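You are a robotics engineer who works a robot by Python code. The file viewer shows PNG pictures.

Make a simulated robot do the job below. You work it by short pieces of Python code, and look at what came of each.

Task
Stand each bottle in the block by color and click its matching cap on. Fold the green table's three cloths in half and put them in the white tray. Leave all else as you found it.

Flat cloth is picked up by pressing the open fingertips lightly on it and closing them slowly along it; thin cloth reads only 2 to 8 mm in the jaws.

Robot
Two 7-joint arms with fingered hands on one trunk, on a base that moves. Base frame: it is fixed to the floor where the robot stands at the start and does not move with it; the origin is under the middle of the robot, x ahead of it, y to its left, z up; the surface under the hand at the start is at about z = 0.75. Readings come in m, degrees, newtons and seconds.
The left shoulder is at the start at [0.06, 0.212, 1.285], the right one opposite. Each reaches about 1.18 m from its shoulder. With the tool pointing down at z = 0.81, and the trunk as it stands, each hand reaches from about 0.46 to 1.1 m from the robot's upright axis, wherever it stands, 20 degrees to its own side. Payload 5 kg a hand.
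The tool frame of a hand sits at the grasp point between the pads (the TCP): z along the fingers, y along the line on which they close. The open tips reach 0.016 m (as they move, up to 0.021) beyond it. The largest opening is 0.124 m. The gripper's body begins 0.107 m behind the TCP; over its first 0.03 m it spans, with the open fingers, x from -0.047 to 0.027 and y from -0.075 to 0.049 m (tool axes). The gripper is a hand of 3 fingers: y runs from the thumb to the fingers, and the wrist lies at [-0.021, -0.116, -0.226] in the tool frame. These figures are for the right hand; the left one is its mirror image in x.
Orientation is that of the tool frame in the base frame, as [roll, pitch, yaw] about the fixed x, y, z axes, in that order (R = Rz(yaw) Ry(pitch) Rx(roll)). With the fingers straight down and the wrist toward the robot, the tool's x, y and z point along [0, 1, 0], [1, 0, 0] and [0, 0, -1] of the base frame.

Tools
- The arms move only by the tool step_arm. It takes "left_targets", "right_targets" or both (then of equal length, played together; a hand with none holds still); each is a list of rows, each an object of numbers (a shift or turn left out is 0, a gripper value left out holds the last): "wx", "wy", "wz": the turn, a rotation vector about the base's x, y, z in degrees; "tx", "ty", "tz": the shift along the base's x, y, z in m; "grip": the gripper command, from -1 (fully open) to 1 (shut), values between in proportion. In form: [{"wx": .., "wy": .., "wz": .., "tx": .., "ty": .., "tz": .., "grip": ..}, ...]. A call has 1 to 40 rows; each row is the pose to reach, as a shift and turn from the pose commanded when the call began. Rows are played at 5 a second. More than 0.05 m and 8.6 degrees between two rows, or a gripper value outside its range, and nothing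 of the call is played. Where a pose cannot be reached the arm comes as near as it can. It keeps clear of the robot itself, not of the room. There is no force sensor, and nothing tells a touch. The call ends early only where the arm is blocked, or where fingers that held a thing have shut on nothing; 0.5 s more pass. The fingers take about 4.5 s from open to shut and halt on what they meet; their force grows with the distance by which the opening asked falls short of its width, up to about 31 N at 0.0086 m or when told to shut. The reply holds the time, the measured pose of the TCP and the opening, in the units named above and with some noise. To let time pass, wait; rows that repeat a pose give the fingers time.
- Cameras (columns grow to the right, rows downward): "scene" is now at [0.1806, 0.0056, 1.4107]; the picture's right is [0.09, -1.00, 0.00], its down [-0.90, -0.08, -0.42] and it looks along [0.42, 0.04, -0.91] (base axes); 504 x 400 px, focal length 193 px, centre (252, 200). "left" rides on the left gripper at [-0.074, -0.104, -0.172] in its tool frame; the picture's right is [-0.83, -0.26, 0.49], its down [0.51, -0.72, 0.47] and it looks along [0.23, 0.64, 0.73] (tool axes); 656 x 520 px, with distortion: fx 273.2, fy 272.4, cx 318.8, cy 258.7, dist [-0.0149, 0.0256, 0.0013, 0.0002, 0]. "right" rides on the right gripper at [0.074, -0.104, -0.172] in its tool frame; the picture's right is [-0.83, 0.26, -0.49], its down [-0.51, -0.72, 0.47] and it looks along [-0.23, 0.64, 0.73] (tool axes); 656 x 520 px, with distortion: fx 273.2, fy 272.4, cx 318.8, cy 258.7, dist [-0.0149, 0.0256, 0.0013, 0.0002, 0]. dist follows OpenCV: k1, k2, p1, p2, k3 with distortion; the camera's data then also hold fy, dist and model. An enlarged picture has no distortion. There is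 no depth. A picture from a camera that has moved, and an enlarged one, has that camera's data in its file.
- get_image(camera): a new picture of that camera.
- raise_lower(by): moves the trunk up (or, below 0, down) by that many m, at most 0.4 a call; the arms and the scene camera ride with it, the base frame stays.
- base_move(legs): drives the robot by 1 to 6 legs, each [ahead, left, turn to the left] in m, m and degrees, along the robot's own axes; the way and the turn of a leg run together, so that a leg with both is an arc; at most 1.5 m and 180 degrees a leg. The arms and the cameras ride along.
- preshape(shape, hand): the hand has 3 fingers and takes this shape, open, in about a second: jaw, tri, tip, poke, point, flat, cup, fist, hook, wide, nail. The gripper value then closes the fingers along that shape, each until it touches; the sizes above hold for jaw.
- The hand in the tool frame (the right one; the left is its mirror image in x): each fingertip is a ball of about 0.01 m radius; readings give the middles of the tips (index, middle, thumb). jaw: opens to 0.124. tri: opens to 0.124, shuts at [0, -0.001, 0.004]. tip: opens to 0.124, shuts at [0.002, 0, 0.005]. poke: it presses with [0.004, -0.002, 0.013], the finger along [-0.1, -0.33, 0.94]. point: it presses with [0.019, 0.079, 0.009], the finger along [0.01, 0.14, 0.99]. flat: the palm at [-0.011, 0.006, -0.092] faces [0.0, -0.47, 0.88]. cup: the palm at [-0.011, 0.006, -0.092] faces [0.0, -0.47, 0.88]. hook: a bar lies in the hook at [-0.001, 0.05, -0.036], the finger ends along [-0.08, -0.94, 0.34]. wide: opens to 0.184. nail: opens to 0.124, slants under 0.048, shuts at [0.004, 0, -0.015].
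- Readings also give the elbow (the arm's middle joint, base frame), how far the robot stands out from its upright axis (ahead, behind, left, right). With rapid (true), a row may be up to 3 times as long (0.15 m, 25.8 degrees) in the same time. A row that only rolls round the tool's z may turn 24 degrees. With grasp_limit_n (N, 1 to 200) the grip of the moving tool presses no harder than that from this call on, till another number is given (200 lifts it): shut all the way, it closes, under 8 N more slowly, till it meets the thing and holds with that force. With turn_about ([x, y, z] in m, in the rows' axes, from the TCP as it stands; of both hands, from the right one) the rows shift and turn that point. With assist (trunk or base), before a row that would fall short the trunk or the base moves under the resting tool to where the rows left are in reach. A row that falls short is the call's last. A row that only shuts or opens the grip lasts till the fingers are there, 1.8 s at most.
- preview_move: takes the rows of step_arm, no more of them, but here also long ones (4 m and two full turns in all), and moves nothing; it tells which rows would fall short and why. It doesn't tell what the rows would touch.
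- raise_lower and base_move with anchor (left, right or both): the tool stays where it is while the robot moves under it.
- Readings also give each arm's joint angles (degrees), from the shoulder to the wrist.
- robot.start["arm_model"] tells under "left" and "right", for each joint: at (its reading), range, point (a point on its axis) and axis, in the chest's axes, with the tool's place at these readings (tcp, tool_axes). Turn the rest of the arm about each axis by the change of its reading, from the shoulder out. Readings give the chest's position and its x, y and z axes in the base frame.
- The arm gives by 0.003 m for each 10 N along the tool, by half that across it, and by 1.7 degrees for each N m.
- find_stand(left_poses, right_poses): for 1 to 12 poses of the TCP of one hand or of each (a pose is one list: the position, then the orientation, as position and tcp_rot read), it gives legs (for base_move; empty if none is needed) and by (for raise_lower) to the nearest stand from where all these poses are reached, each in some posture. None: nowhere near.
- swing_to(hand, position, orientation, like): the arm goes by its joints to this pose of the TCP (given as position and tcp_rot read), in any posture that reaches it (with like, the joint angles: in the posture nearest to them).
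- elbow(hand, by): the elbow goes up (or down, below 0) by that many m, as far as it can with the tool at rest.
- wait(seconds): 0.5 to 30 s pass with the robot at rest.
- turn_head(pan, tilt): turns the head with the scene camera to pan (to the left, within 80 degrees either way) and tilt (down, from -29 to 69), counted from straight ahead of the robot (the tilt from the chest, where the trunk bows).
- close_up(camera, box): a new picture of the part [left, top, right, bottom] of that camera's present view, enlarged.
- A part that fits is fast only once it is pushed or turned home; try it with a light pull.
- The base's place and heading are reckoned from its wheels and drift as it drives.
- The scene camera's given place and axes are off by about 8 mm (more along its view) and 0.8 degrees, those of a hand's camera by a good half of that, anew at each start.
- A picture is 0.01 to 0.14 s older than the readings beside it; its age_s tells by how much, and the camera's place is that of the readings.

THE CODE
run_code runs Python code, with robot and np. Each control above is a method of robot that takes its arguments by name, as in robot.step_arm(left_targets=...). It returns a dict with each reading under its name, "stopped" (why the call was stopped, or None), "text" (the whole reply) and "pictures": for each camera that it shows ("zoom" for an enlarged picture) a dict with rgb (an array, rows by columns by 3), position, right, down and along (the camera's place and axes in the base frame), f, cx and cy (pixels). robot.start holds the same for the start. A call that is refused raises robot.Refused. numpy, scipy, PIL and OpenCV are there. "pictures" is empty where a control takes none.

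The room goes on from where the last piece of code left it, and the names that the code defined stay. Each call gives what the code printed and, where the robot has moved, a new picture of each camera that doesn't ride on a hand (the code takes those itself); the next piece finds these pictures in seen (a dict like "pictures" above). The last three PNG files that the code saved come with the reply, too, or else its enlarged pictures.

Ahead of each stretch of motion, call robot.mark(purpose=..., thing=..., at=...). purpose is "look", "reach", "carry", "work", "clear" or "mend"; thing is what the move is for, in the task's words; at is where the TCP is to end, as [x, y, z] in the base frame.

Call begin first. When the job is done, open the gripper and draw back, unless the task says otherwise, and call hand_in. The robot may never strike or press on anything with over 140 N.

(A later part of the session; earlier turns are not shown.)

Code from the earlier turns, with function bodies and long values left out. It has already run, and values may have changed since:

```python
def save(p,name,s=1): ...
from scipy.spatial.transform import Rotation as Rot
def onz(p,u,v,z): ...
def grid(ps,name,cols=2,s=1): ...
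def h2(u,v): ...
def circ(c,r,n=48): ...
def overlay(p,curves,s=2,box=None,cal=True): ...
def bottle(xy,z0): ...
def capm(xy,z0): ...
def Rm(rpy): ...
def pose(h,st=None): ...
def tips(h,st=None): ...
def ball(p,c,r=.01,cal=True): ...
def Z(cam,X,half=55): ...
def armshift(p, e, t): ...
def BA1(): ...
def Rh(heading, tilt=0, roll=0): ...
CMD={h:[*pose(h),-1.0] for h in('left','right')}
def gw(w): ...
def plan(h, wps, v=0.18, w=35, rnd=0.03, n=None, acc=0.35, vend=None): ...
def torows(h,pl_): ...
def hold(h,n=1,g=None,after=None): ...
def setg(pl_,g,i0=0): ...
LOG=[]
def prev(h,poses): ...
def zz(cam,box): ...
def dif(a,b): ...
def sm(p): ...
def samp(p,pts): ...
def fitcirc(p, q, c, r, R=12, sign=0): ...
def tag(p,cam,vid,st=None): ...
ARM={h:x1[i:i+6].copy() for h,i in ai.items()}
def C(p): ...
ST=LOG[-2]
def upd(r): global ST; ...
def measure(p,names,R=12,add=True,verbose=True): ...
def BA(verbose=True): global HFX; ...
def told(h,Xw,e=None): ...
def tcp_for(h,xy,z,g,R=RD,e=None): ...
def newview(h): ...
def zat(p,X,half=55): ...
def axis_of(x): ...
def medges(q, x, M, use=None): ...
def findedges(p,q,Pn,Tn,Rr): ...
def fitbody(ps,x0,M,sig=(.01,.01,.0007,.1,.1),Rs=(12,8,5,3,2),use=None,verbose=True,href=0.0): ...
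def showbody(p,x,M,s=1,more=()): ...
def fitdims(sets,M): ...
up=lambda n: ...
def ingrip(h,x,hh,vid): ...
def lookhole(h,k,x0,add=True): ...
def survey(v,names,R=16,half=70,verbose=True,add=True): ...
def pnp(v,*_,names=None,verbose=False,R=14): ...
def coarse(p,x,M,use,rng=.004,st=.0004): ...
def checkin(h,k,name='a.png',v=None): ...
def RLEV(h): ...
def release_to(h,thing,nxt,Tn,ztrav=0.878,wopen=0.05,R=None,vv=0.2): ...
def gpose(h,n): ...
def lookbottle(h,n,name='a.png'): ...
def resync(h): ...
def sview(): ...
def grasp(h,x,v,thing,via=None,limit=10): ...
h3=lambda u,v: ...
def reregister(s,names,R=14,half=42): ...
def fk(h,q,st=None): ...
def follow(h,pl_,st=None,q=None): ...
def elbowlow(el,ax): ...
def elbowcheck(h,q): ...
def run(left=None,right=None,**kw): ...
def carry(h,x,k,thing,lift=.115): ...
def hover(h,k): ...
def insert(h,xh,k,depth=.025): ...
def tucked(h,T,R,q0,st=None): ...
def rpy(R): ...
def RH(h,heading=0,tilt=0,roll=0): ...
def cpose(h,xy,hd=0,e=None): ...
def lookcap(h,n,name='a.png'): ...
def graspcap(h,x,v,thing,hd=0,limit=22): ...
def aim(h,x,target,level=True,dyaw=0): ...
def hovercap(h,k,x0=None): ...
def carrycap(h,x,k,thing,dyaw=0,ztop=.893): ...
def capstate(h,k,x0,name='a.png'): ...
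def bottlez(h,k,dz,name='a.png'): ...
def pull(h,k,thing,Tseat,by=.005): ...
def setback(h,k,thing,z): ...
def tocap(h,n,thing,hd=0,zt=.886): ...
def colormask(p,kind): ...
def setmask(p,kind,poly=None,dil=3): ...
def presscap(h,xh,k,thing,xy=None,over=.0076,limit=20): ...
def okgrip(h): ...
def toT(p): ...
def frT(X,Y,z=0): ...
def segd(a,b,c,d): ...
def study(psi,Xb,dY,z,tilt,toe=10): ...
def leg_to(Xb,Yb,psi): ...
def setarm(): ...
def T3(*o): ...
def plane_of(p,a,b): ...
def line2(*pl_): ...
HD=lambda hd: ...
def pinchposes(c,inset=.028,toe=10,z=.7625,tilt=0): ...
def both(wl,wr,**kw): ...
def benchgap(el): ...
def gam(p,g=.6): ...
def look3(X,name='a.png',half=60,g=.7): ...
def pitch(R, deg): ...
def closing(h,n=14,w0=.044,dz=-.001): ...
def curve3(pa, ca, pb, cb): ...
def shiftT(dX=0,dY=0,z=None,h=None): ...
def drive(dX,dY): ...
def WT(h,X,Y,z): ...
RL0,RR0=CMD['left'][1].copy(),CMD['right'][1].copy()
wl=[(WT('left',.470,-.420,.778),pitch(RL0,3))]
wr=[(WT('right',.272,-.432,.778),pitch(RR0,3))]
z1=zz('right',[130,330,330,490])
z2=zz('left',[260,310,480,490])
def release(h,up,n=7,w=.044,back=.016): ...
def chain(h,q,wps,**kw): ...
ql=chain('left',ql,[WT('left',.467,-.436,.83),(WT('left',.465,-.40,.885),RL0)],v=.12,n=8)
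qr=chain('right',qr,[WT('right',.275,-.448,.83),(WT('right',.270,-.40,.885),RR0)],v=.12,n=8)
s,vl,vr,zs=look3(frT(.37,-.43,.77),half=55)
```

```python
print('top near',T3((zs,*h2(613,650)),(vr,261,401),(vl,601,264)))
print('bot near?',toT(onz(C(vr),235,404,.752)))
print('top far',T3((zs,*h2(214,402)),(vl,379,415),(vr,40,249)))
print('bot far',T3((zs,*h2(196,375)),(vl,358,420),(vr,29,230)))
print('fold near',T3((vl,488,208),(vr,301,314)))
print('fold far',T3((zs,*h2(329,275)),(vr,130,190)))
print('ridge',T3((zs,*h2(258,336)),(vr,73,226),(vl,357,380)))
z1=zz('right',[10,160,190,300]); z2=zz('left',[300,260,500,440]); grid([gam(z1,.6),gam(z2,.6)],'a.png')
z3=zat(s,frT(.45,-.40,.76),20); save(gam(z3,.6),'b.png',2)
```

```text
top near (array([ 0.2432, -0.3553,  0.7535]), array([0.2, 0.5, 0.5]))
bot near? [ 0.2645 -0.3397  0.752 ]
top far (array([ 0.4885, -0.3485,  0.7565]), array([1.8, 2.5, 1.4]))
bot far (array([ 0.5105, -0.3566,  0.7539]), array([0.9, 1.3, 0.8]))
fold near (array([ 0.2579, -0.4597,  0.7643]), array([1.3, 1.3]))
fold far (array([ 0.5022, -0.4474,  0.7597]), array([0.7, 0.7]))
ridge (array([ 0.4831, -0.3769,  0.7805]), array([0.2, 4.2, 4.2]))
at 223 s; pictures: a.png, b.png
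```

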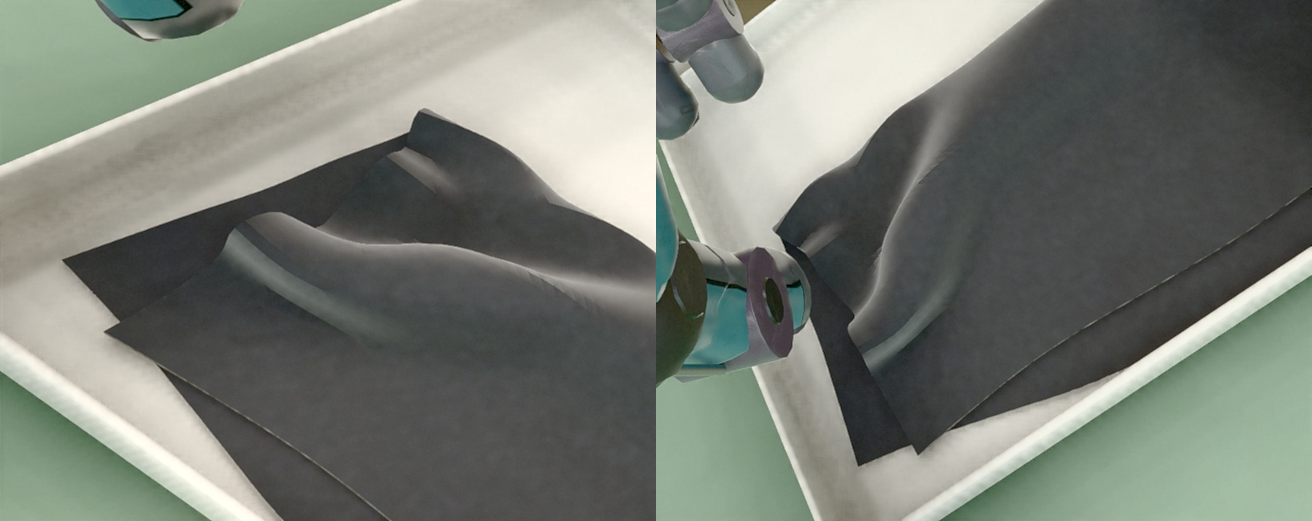

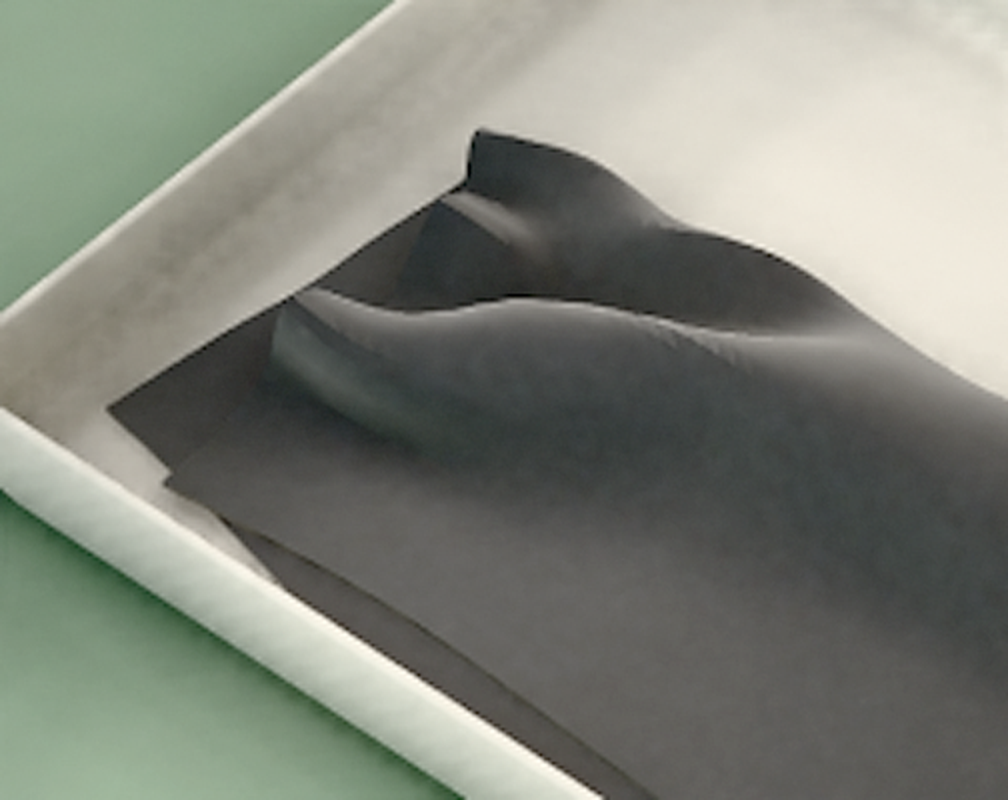

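```python
print([k for k in ST.keys()])
rows=[]
for st in LOG:
    for h in('left',):
        try:
            p=np.array(st[h+'_position']); R=Rot.from_euler('xyz',st[h+'_tcp_rot'],degrees=True).as_matrix()
            k=[k for k in st if k.startswith(h) and 'tip' in k][0]
            t=(np.array(st[k])-p)@R
            rows.append(np.r_[st[h+'_grip_width'],t.ravel()])
        except Exception as e: pass
rows=np.array(rows); rows=rows[np.argsort(rows[:,0])]
last=-1
for r_ in rows:
    if r_[0]-last>.004: print(np.round(r_,4)); last=r_[0]
# ridge points
print('crest mid',T3((z3,*h2(520,298)),(z1,440,243)))
print('crest end',T3((z3,*h2(300,293)),(z1,250,213)))
print('valley edge',T3((z3,*h2(392,298)),(z1,322,225)))
print('small crest',T3((z3,*h2(450,192)),(z1,395,150)))
print('fold',T3((z3,*h2(478,130)),(z1,420,110)))
print('fold notch',T3((z3,*h2(665,226)),(z1,552,203)))
```

```text
['stopped', 'text', 't', 'left_position', 'left_tcp_rot', 'left_grip_width', 'left_shape', 'left_fingertips', 'left_joint angles', 'left_elbow', 'right_position', 'right_tcp_rot', 'right_grip_width', 'right_shape', 'right_fingertips', 'right_joint angles', 'right_elbow', "left joints allow a turn about the tool's z of", "right joints allow a turn about the tool's z of", 'trunk travel left (down, up)', 'robot x, y, heading', 'stands out', 'chest position', 'chest axes', 'head pan, tilt']
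[ 0.     -0.4556 -0.0876  0.8304 -0.4319 -0.0983  0.83   -0.4391 -0.0799
  0.832 ]
[ 0.0071 -0.4554 -0.0908  0.7591 -0.4346 -0.1008  0.7591 -0.443  -0.0831
  0.762 ]
[ 0.0116 -0.1958 -0.6403  0.843  -0.1959 -0.6173  0.8426 -0.2267 -0.6298
  0.8443]
[ 0.0218 -0.1923 -0.6513  0.8267 -0.1923 -0.6271  0.8264 -0.2343 -0.6417
  0.8276]
[ 0.0374 -0.2191 -0.6469  0.8251 -0.2187 -0.6213  0.8252 -0.2787 -0.6343
  0.8261]
[ 0.0432 -0.4668 -0.1056  0.7588 -0.446  -0.1157  0.7586 -0.429  -0.0515
  0.7595]
[ 0.051  -0.2483 -0.7496  0.854  -0.2469 -0.7264  0.8546 -0.3183 -0.7417
  0.8565]
[ 0.0592 -0.4725 -0.1049  0.7751 -0.4496 -0.1159  0.7763 -0.4261 -0.0382
  0.7756]
[ 0.1238 -0.4402 -0.7298  0.9056 -0.4397 -0.7043  0.9044 -0.583  -0.7192
  0.9068]
crest mid (array([ 0.4676, -0.4196,  0.7594]), array([0.7, 0.7]))
crest end (array([ 0.4983, -0.3921,  0.7625]), array([1.9, 1.9]))
valley edge (array([ 0.4867, -0.4029,  0.7604]), array([2.6, 2.6]))
small crest (array([ 0.5046, -0.4393,  0.7493]), array([0.9, 0.9]))
fold (array([ 0.5147, -0.4575,  0.746 ]), array([1., 1.]))
fold notch (array([ 0.4633, -0.4558,  0.7537]), array([0., 0.]))
at 223 s; pictures: none, as the robot has not moved
```

```python
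rows=np.array([np.r_[st['left_grip_width'],np.ravel(st['left_fingertips'])] for st in LOG if st.get('left_shape')=='jaw']); rows=rows[np.argsort(rows[:,0])]
last=-1
for r_ in rows:
    if r_[0]-last>.003: print(np.round(r_,4)); last=r_[0]
print('crest end',T3((z3,*h2(300,293)),(z1,250,213),(z2,194,328)))
print('fold',T3((z3,*h2(478,130)),(z1,420,110),(z2,121,232)))
print('fold notch',T3((z3,*h2(665,226)),(z1,552,203),(z2,206,152)))
for v in (290,265,245,225,200):
    u={290:218,265:222,245:228,225:236,200:246}[v]
    print('crest mid',v,T3((z3,*h2(520,298)),(z1,440,243),(z2,u,v)))
print('small crest',T3((z3,*h2(450,192)),(z1,395,150),(z2,143,256)))
print('bot far',T3((z3,*h2(106,408)),(z1,62,261),(z2,202,466)))
print('top far',T3((z3,*h2(162,485)),(z1,104,331),(z2,263,456)))
```

```text
[ 0.     -0.0097  0.0084  0.0052  0.0162  0.0067  0.0055  0.0012 -0.0062
  0.0036]
[ 0.0071 -0.0081  0.0105  0.0027  0.0149  0.0095  0.0026 -0.0009 -0.0022
 -0.0001]
[ 0.0102 -0.0084  0.0136  0.0048  0.0164  0.0148  0.0045  0.0003 -0.0175
  0.0037]
[ 0.0136 -0.0081  0.0148  0.0046  0.0148  0.0144  0.0044  0.     -0.0166
  0.0038]
[ 0.0218 -0.0096  0.0188  0.0043  0.0146  0.0188  0.0047 -0.0001 -0.0232
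  0.0034]
[ 0.0374 -0.0092  0.0295  0.0046  0.0164  0.029   0.0048  0.0013 -0.0305
  0.0026]
[ 0.0432 -0.0077  0.0328  0.005   0.0154  0.0319  0.0051  0.0002 -0.0328
  0.0045]
[ 0.051  -0.0079  0.0341  0.0053  0.0153  0.0355  0.0047 -0.0001 -0.0359
  0.0028]
[ 0.0592 -0.0089  0.0403  0.0051  0.0165  0.0392  0.0039  0.0005 -0.0404
  0.0042]
[ 0.1238 -0.0095  0.0711  0.0037  0.016   0.0715  0.0049  0.0008 -0.0718
  0.0022]
crest end (array([ 0.4839, -0.384 ,  0.781 ]), array([3.5, 4.4, 4.3]))
fold (array([ 0.4932, -0.4379,  0.7744]), array([2.4, 4.1, 1.7]))
fold notch (array([ 0.4468, -0.4393,  0.7792]), array([3.2, 4.2, 2.7]))
crest mid 290 (array([ 0.467 , -0.4117,  0.7626]), array([ 6.3,  5.5, 11.6]))
crest mid 265 (array([ 0.463 , -0.4118,  0.767 ]), array([3.3, 3.5, 6. ]))
crest mid 245 (array([ 0.4578, -0.4097,  0.774 ]), array([1.7, 3.4, 2.3]))
crest mid 225 (array([ 0.4515, -0.4062,  0.7833]), array([3.3, 4.5, 3.1]))
crest mid 200 (array([ 0.4434, -0.4012,  0.7957]), array([6.6, 6.2, 7.1]))
small crest (array([ 0.4913, -0.4275,  0.7673]), array([1.7, 3.1, 1.4]))
bot far (array([ 0.5103, -0.3551,  0.7565]), array([1.9, 3.5, 2.3]))
top far (array([ 0.489 , -0.3477,  0.757 ]), array([2. , 3.9, 2.4]))
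at 223 s; pictures: none, as the robot has not moved
```

```python
Rs=RH('left',HD(-100),0)
ql=setg(plan('left',[(WT('left',.464,-.393,.80),Rs),WT('left',.464,-.393,.7695)],v=.09),gw(.032))
robot.mark(purpose='reach',thing='black cloth: wrinkle at its far end',at=[float(a) for a in ql[-1][0]])
r=run(left=ql)
print(toT(tips('left')[0]+ARM['left'][:3]),toT(tips('left')[1]+ARM['left'][:3]),toT(tips('left')[2]+ARM['left'][:3]))
s=sview(); vr=newview('right'); vl=newview('left')
z1=zz('right',[10,140,210,300]); z2=zz('left',[230,250,450,470]); grid([gam(z1,.6),gam(z2,.6)],'a.png')
z3=zat(s,frT(.45,-.40,.76),22); save(gam(z3,.6),'b.png',2)
```

```text
elbow left gap 0.723 low 0.893 [0.3964 0.0106 0.9713]
left t 224.8 rows 8 at [ 0.3074 -0.5223  0.768 ] err mm [-0.9 -0.2  0.9] deg [-0.2  0.1 -0.1] w 0.0313
[ 0.4509 -0.416   0.766 ] [ 0.4732 -0.4221  0.7655] [ 0.4682 -0.3673  0.7674]
at 225 s; pictures: scene, a.png, b.png
```

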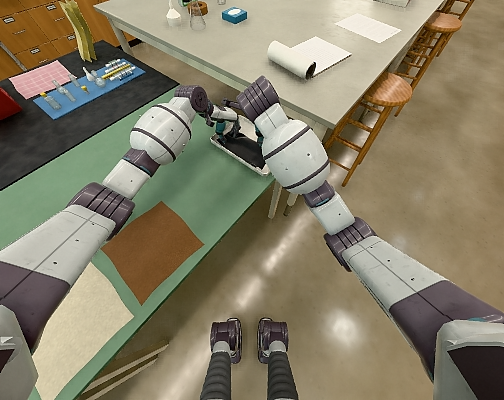

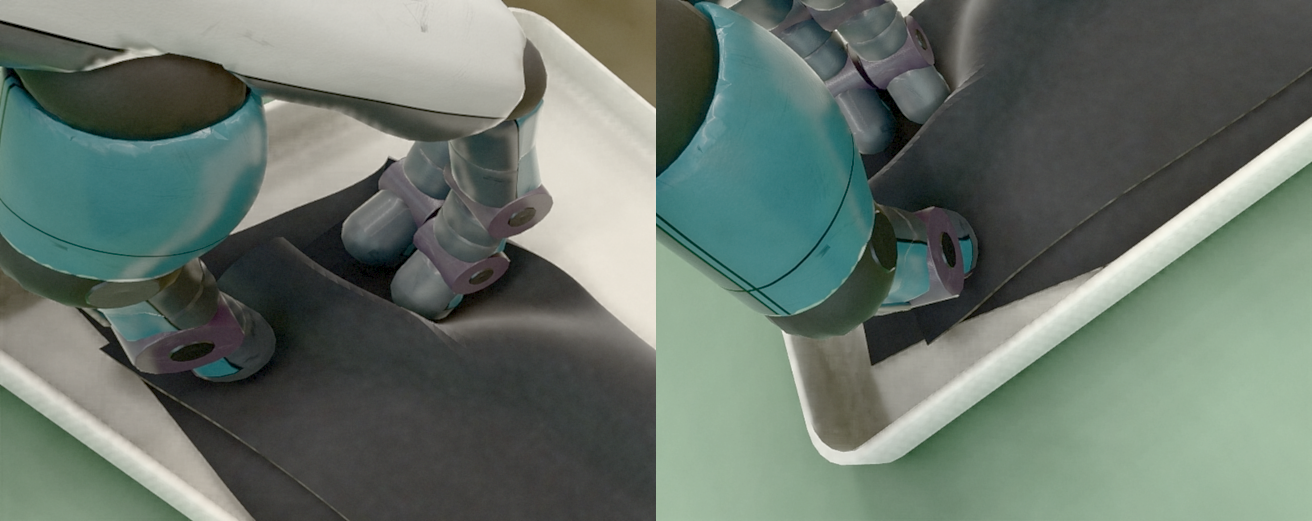

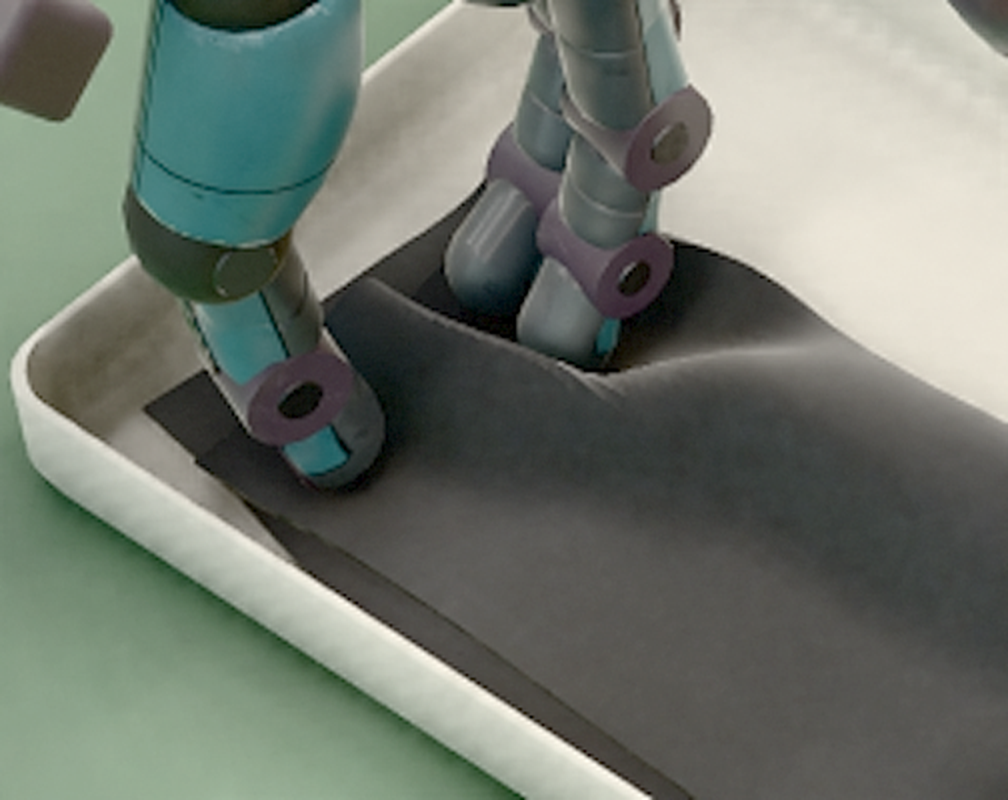

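```python
p0,R0,_=CMD['left']; d=R0[:,1].copy(); d[2]=0; d/=np.linalg.norm(d)
n=12; w0,w1=.032,.082; ql=[]
for i in range(n+1):
    f=min(1,(i+1)/n); fp=min(1,(i+.5)/n)
    ql.append([p0+d*(w1-w0)/2*fp+frT(.012*fp,0,0),pitch(R0,1.2*min(1,fp*3)),gw(w0+(w1-w0)*f)])
robot.mark(purpose='work',thing='black cloth: smooth the wrinkle',at=[float(a) for a in ql[-1][0]])
r=run(left=ql)
print([toT(t+ARM['left'][:3]) for t in tips('left')])
s=sview(); vr=newview('right'); vl=newview('left')
z1=zz('right',[10,130,210,290]); z2=zz('left',[230,250,450,470]); grid([gam(z1,.6),gam(z2,.6)],'a.png')
z3=zat(s,frT(.44,-.42,.76),28); save(gam(z3,.6),'b.png',2)
grid([gam(vl,.7),gam(vr,.7)],'c.png')
```

```text
elbow left gap 0.707 low 0.895 [ 0.3853 -0.0104  0.9817]
left t 227.9 rows 13 at [ 0.3076 -0.5481  0.7678] err mm [ 0.1 -0.2  0.7] deg [ 0.3 -0.2  0.1] w 0.0877
[array([ 0.4544, -0.4675,  0.7656]), array([ 0.4797, -0.4698,  0.7668]), array([ 0.4815, -0.3623,  0.766 ])]
at 228 s; pictures: scene, a.png, b.png, c.png
```

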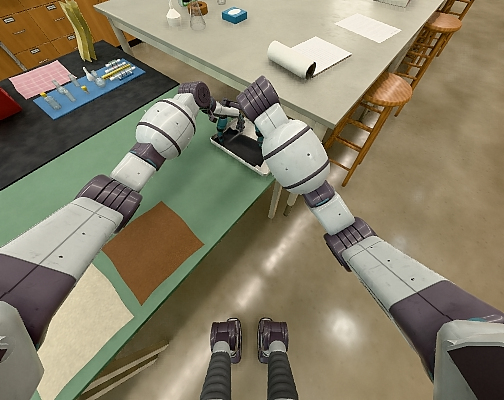

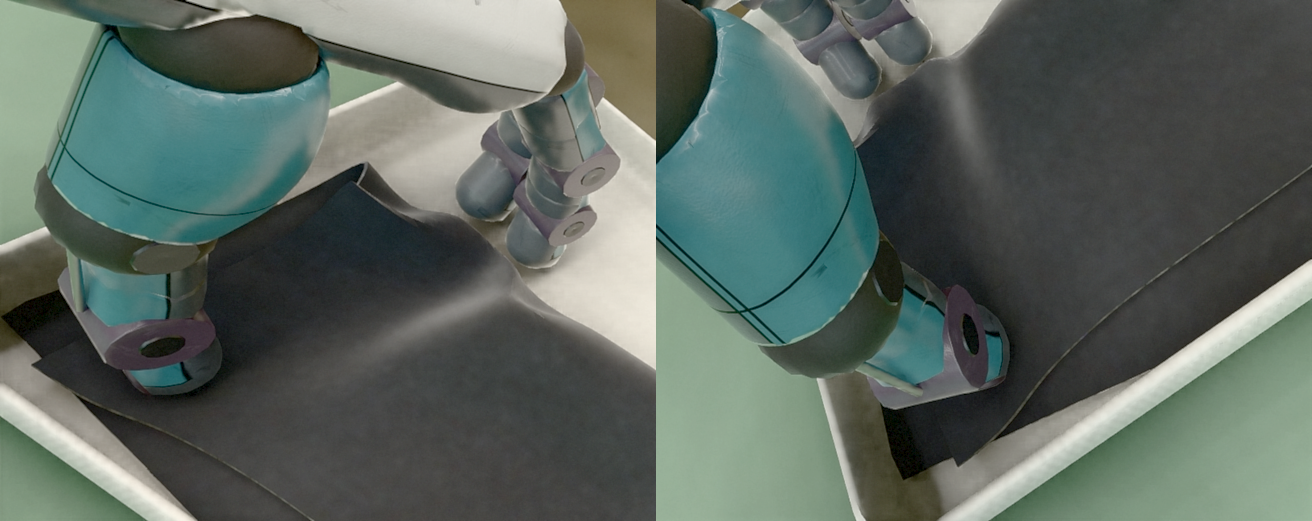

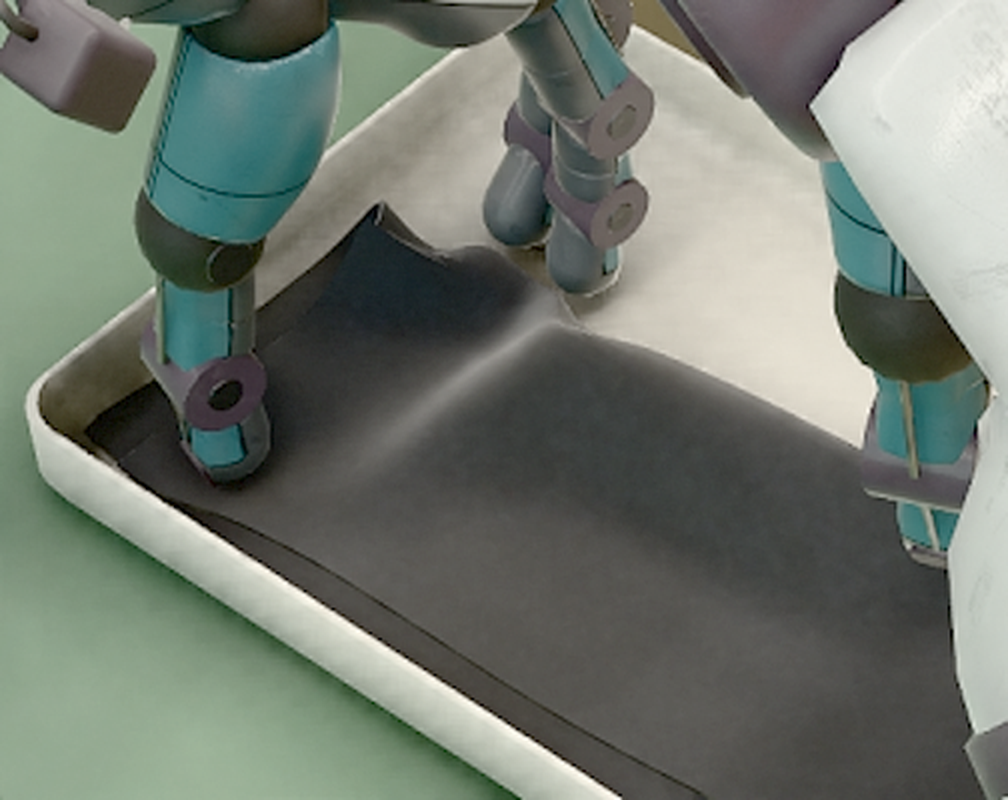

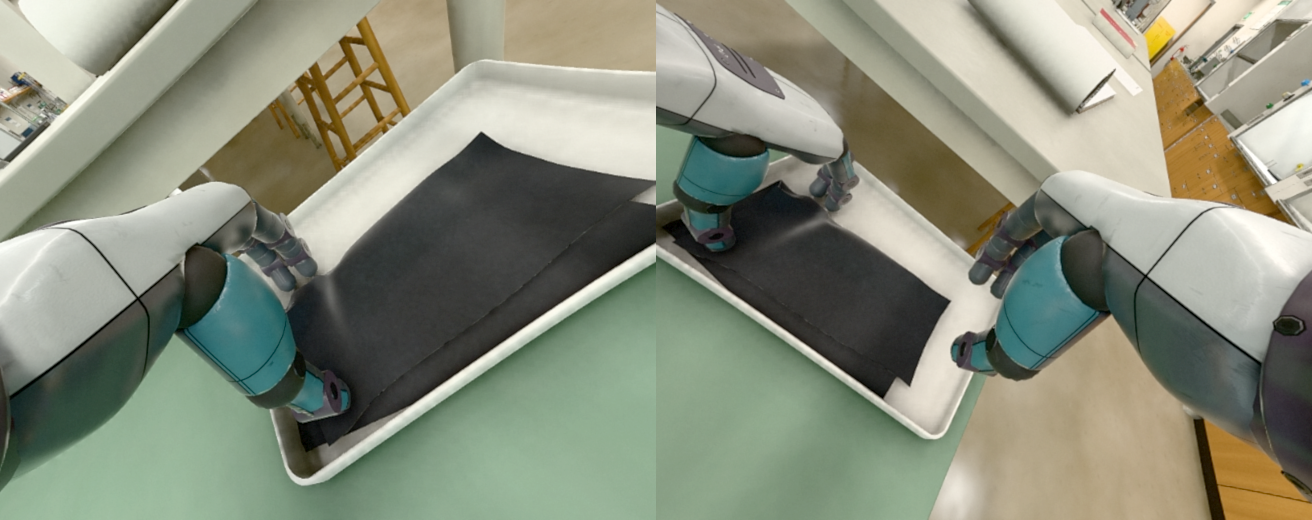

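```python
print('top near',toT(onz(C(vr),254,387,.754)))
print('bot near',toT(onz(C(vr),229,399,.753)))
print('top far',T3((z1,33,365),(z2,302,466)))
print('bot far',T3((z1,2,316),(z2,248,479)))
print('fold near',T3((vl,481,132),(vr,294,301)))
print('fold far',T3((z3,*h2(381,202)),(z1,365,163)), toT(onz(C(z1),365,163,.765)))
z4=zz('right',[150,270,330,430]); save(gam(z4,.6),'a.png',1)
```

```text
top near [ 0.2574 -0.3618  0.754 ]
bot near [ 0.2721 -0.34    0.753 ]
top far (array([ 0.473 , -0.3309,  0.8125]), array([0.9, 0.9]))
bot far (array([ 0.477 , -0.3314,  0.8259]), array([1.6, 1.6]))
fold near (array([ 0.2749, -0.4643,  0.768 ]), array([0.1, 0.1]))
fold far (array([ 0.528 , -0.4659,  0.7443]), array([1.1, 1.1])) [ 0.5152 -0.4529  0.765 ]
at 228 s; pictures: a.png
```

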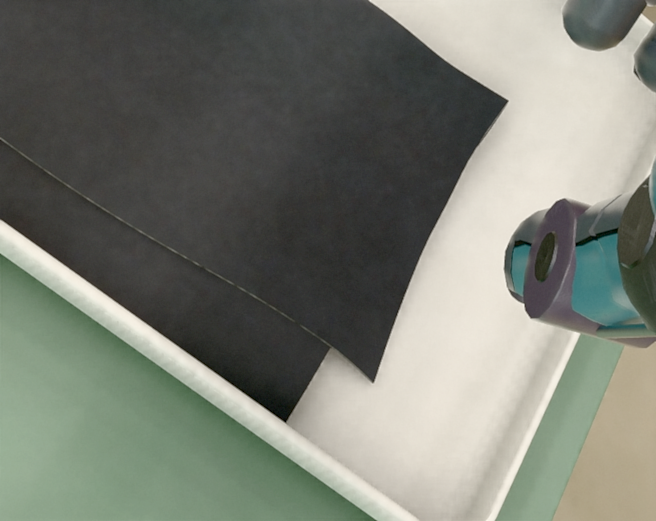

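```python
p0=CMD['left'][0]
ql=plan('left',[p0+[0,0,.04],(WT('left',.437,-.40,.885),RL0)],v=.14)
setg(ql,gw(.044),2)
qr=plan('right',[WT('right',.242,-.40,.885)],n=len(ql)-1); qr=qr+hold('right',1,after=qr); setg(qr,gw(.046))
robot.mark(purpose='clear',thing='black cloth',at=[float(a) for a in ql[-1][0]])
r=run(left=ql,right=qr)
s,vl,vr,zs=look3(frT(.37,-.43,.77),half=55)
```

```text
elbow left gap 0.708 low 0.906 [ 0.4146 -0.0012  0.9988]
  elbow right gap 0.445 low 0.820 [-0.2446 -0.1543  0.891 ]
left t 229.8 rows 7 at [ 0.2805 -0.5201  0.8823] err mm [-0.  -0.2 -0.3] deg [-0.  -0.2  0.1] w 0.0422
right t 229.8 rows 7 at [ 0.0984 -0.4581  0.8874] err mm [-0.4 -0.1  0.2] deg [-0.1  0.1 -0. ] w 0.0445
at 230 s; pictures: scene, a.png, b.png
```

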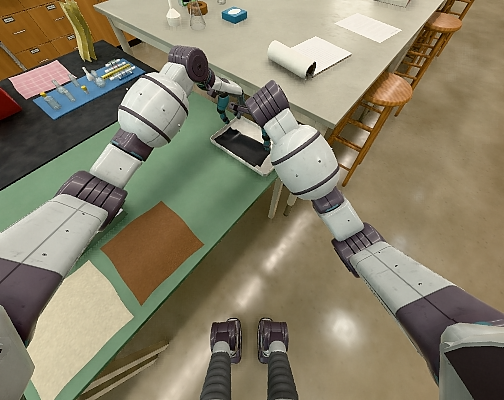

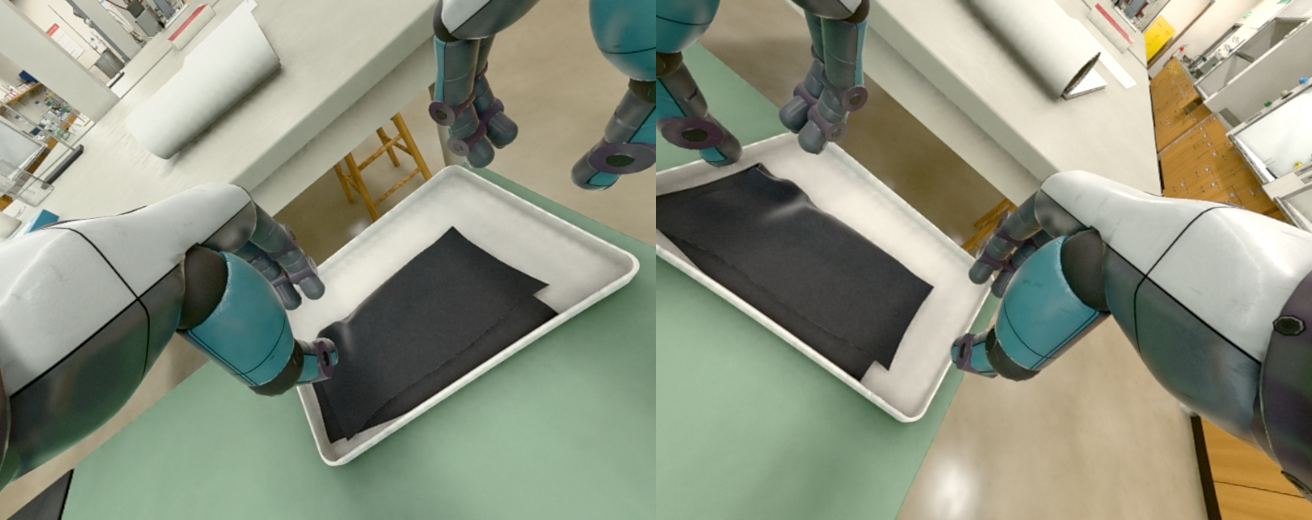

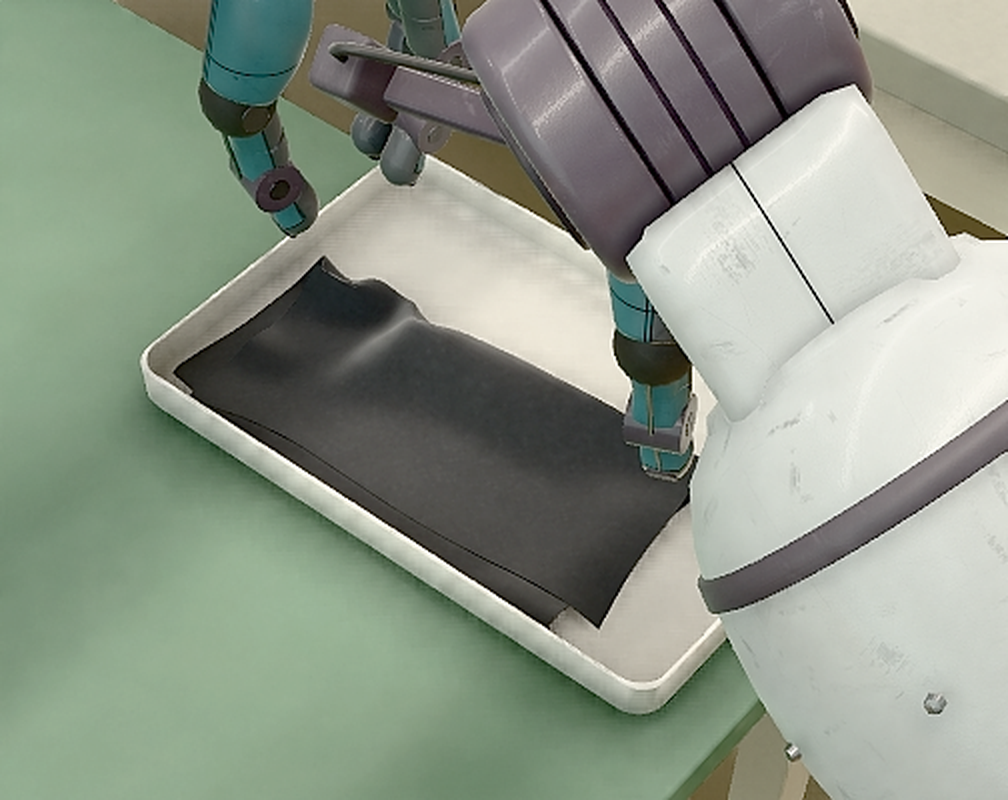

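```python
print('top near',T3((zs,*h2(599,629)),(vr,232,370),(vl,549,284)))
print('bot near',toT(onz(C(vr),205,381,.753)))
print('top far',toT(onz(C(vl),347,440,.756)))
print('bot far',toT(onz(C(vl),331,444,.754)))
print('fold near',T3((vl,452,226),(vr,277,288)))
zb=zz('scene',[90,190,215,315]); save(gam(zb,.8),'a.png',2)
zc=zz('scene',[5,250,155,400]); save(gam(zc,.9),'b.png',2)
save(gam(s,.8),'c.png',2)
print(zb['rgb'].shape,zc['rgb'].shape)
```

```text
top near (array([ 0.257 , -0.3632,  0.7508]), array([0.9, 1. , 1.4]))
bot near [ 0.2734 -0.3405  0.753 ]
top far [ 0.5019 -0.3463  0.756 ]
bot far [ 0.5207 -0.3516  0.754 ]
fold near (array([ 0.2732, -0.467 ,  0.7652]), array([1.2, 1.2]))
(400, 504, 3) (400, 504, 3)
at 230 s; pictures: a.png, b.png, c.png
```

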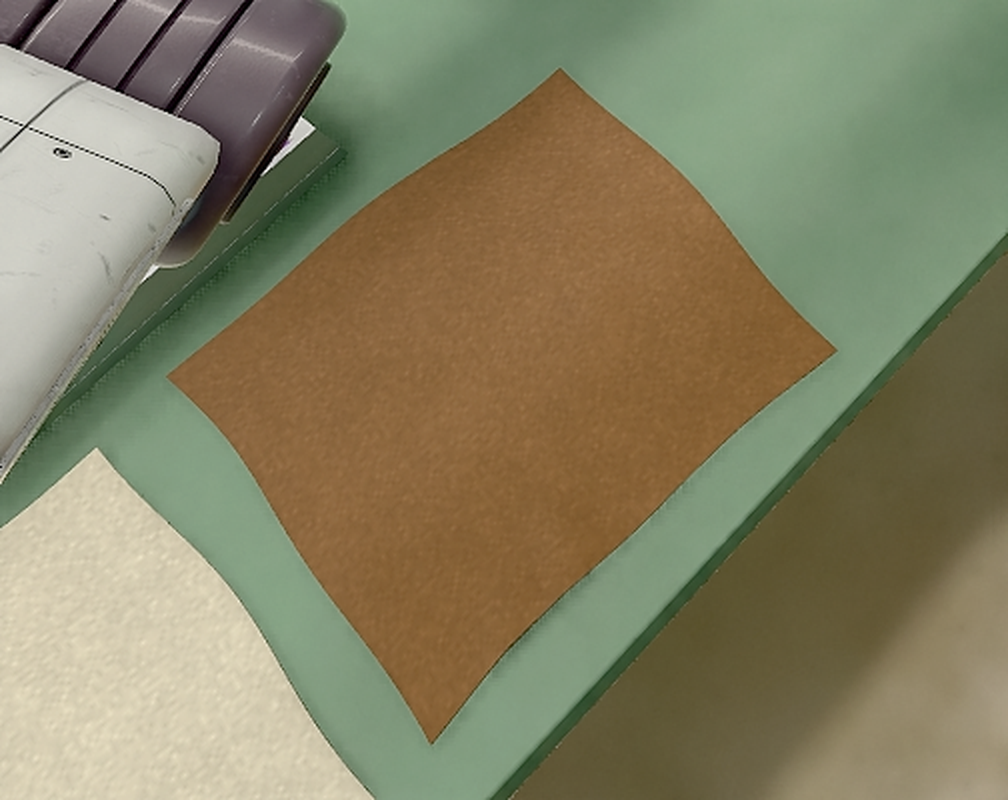

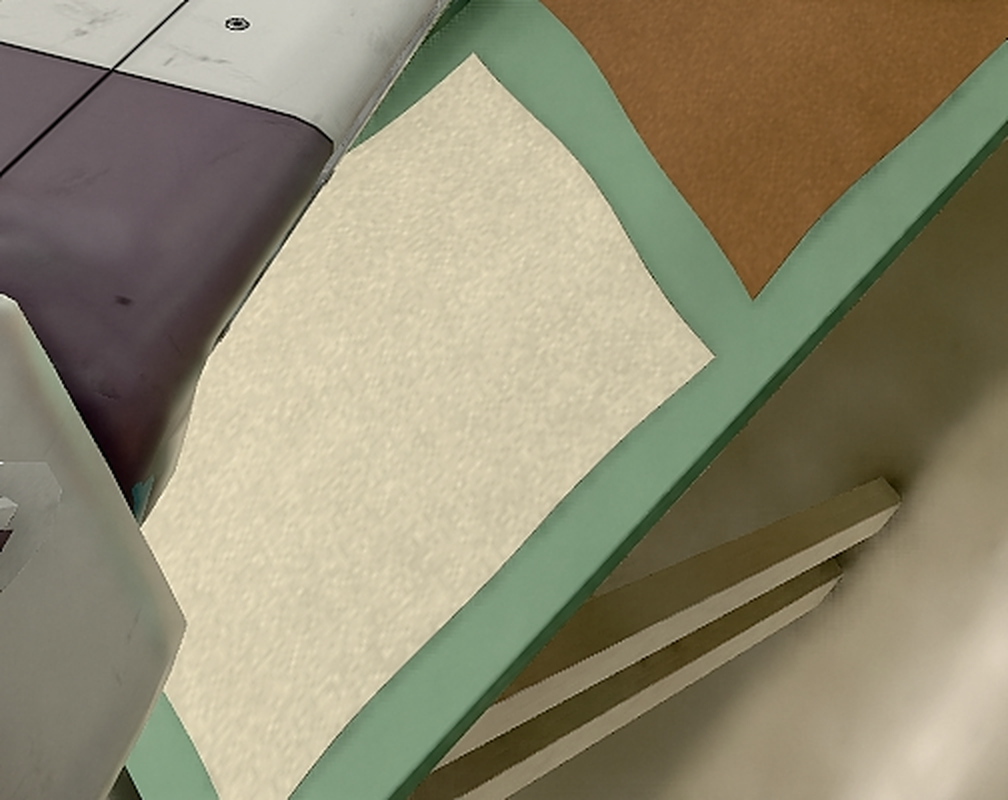

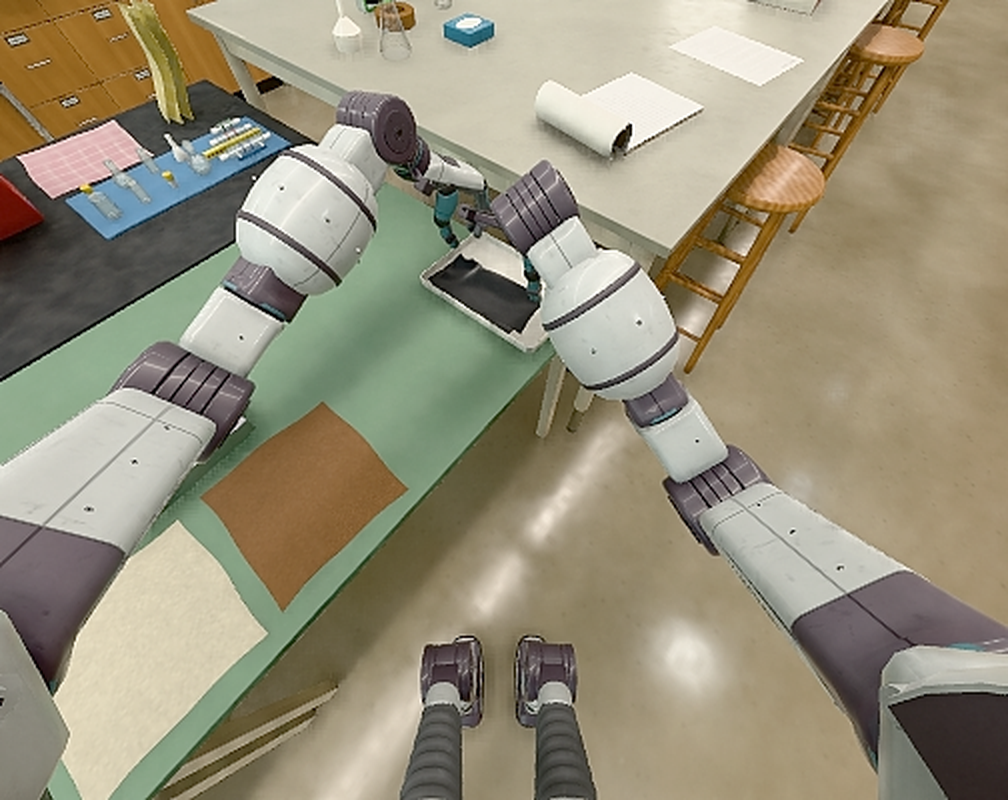

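```python
cb=[toT(onz(C(zb),*h2(u,v),.750)) for u,v in((166,376),(560,68),(838,350),(432,745))]
print(np.round(cb,4),[round(float(np.linalg.norm(cb[i]-cb[(i+1)%4])),4) for i in range(4)])
print('mid edge pts',[np.round(toT(onz(C(zb),*h2(u,v),.750)),4) for u,v in((372,203),(700,195),(650,520),(285,535))])
PPb=pinchposes(cb)
for h in PPb: print(h,toT(PPb[h][0]+ARM[h][:3]))
print(ST['stands out'], ST['robot x, y, heading'], toT([*ST['robot x, y, heading'][:2],0]))
print(ST['left_joint angles'],ST['right_joint angles'])
```

```text
[[0.4614 0.2557 0.75  ]
 [0.4511 0.007  0.75  ]
 [0.1986 0.0202 0.75  ]
 [0.2091 0.2691 0.75  ]] [0.2489, 0.2528, 0.2492, 0.2527]
mid edge pts [array([0.4626, 0.1294, 0.75  ]), array([0.3238, 0.0079, 0.75  ]), array([0.2086, 0.1405, 0.75  ]), array([0.3429, 0.2605, 0.75  ])]
right [0.2338 0.1431 0.7625]
left [0.4263 0.1329 0.7625]
[0.92, 0.26, 0.47, 0.38] [-0.0768, 0.2473, -69.3] [-0.1535  0.2086  0.    ]
[69.7, 22.4, -38.1, 80.8, 54.0, -72.0, -16.8] [52.8, 12.8, -33.5, 107.9, -6.0, -106.7, 56.1]
at 230 s; pictures: none, as the robot has not moved
```

```python
robot.mark(purpose='reach',thing='brown cloth',at=[float(a) for a in PPb['right'][0]])
drive(0,.49)
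s,vl,vr,zs=look3(frT(.33,.138,.75),half=62,g=.8)
```

```text
base [-0.155   0.6845] -49.9 None [] t 233.2 w 0.0422 0.0445
left [0.442  0.0771 0.8838] [0.3937 0.6115 0.9969]
right [0.2469 0.0758 0.8841] [-0.1775  0.2464  0.8919]
at 233 s; pictures: scene, a.png, b.png
```

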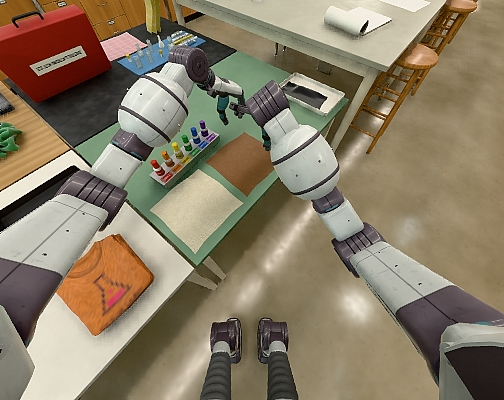

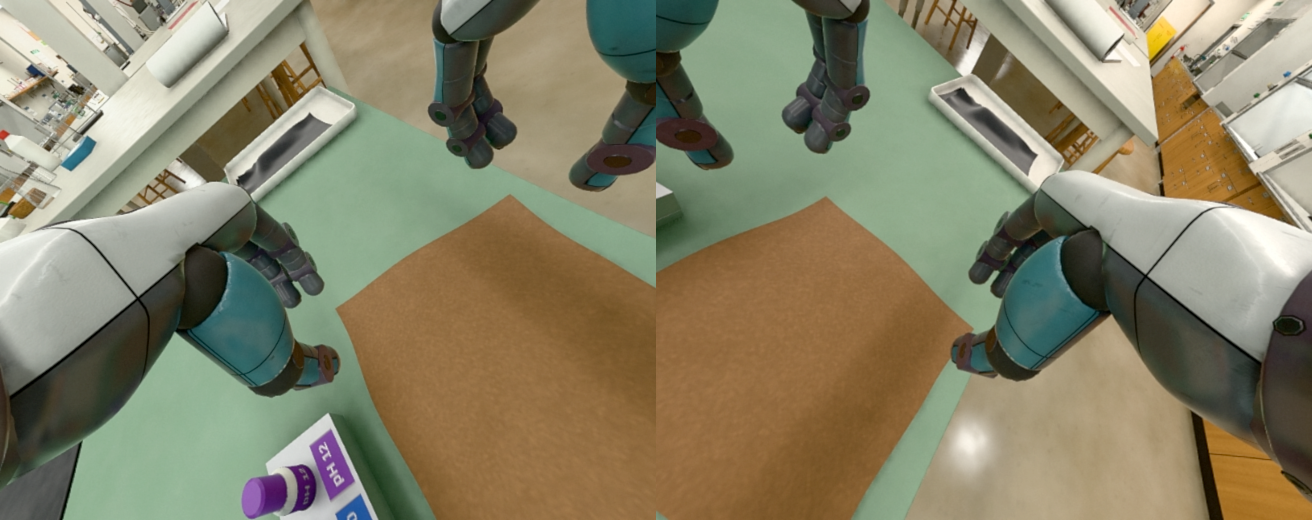

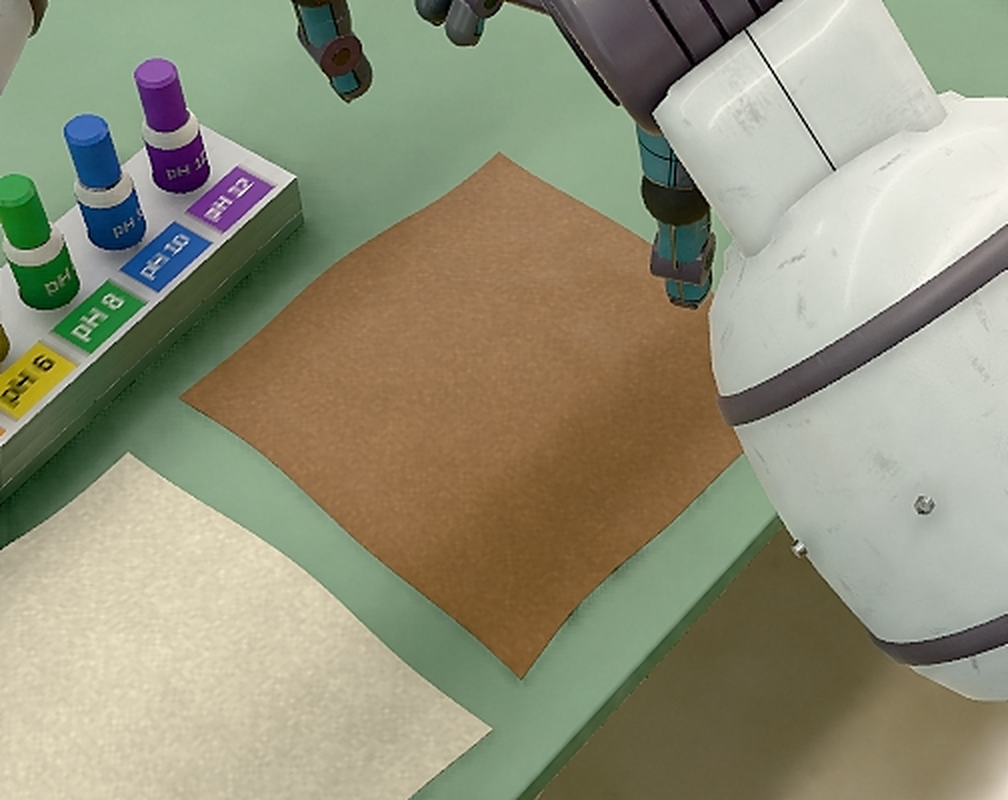

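```python
print('far-right',T3((zs,*h2(499,152)),(vl,336,309),(vr,170,196)), toT(onz(C(zs),*h2(499,152),.75)),toT(onz(C(vl),336,309,.75)),toT(onz(C(vr),170,196,.75)))
print('near-right',T3((vl,510,195),(vr,317,328)),toT(onz(C(vl),510,195,.75)),toT(onz(C(vr),317,328,.75)))
print('far-left',toT(onz(C(zs),*h2(179,399),.75)))
print('near-left',toT(onz(C(zs),*h2(522,680),.75)))
print('cream fr',toT(onz(C(zs),*h2(128,452),.75)),'nr',toT(onz(C(zs),*h2(493,729),.75)))
print('block corner',T3((zs,*h2(298,178)),(vl,329,413)))
zc=zat(s,frT(.33,.42,.75),55); save(gam(zc,.9),'a.png',2)
```

```text
far-right (array([ 0.4521, -0.0016,  0.7521]), array([0.8, 0.5, 1.2])) [ 0.4528 -0.0024  0.75  ] [ 0.452  -0.0029  0.75  ] [ 0.4544 -0.0037  0.75  ]
near-right (array([0.2056, 0.0135, 0.7538]), array([0.1, 0.1])) [0.2034 0.0114 0.75  ] [0.2044 0.0111 0.75  ]
far-left [0.4621 0.2478 0.75  ]
near-left [0.2107 0.2608 0.75  ]
cream fr [0.4568 0.2893 0.75  ] nr [0.204  0.2899 0.75  ]
block corner (array([0.5036, 0.1084, 0.7784]), array([0.5, 0.5]))
at 233 s; pictures: a.png
```

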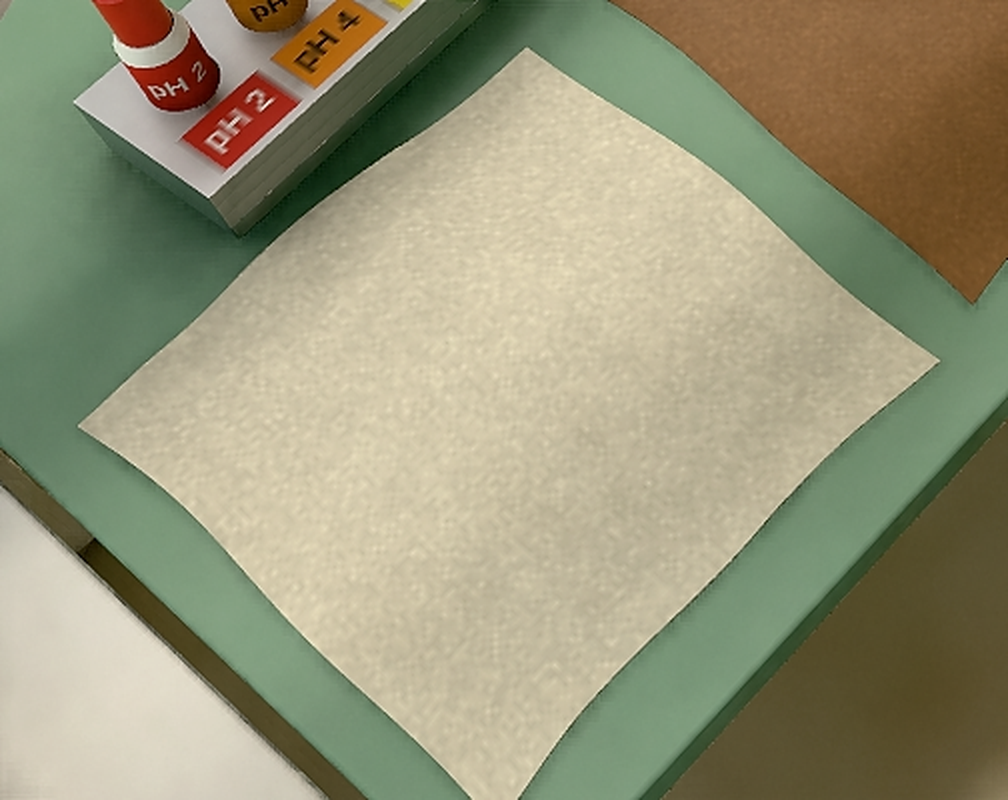

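```python
cb=[np.array(a) for a in([.4621+.005,.2478-.001],[.4528+.005,-.0028-.001],[.2030+.004,.0113-.001],[.2107+.004,.2608-.001])]
PPb=pinchposes(cb,inset=.027,z=.7622)
PPb={h:(p,pitch(R,.5 if h=='left' else .3)) for h,(p,R) in PPb.items()}
for h in PPb: print(h,toT(PPb[h][0]+ARM[h][:3]))
w={h:[(PPb[h][0]+[0,0,.035],PPb[h][1]),PPb[h][0]] for h in PPb}
ql,qr=both(w['left'],w['right'],v=.10)
setg(ql,gw(.044)); setg(qr,gw(.044))
robot.mark(purpose='reach',thing='brown cloth: both ends of its middle line',at=[float(a) for a in PPb['right'][0]])
r=run(left=ql,right=qr)
for h in PPb: print(h,[toT(t+ARM[h][:3]) for t in tips(h)])
s,vl,vr,zs=look3(frT(.33,.13,.75),half=62,g=.8)
```

```text
right [0.2398 0.1335 0.7622]
left [0.4335 0.1231 0.7622]
  elbow left gap 1.207 low 0.873 [0.5695 0.5034 0.9519]
  elbow right gap 0.932 low 0.782 [-0.0996  0.3591  0.8506]
left t 235.4 rows 9 at [ 0.4485 -0.0228  0.7637] err mm [0.1 1.7 3.9] deg [-0.2  0.1  0.1] w 0.0425
right t 235.4 rows 9 at [0.2717 0.0483 0.7691] err mm [0.4 1.5 4.7] deg [ 0.   0.1 -0. ] w 0.0439
right [array([0.2521, 0.1041, 0.762 ]), array([0.2271, 0.1011, 0.7616]), array([0.2361, 0.1673, 0.7625])]
left [array([0.4165, 0.0948, 0.7617]), array([0.4412, 0.0895, 0.7609]), array([0.4406, 0.1566, 0.762 ])]
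at 235 s; pictures: scene, a.png, b.png
```

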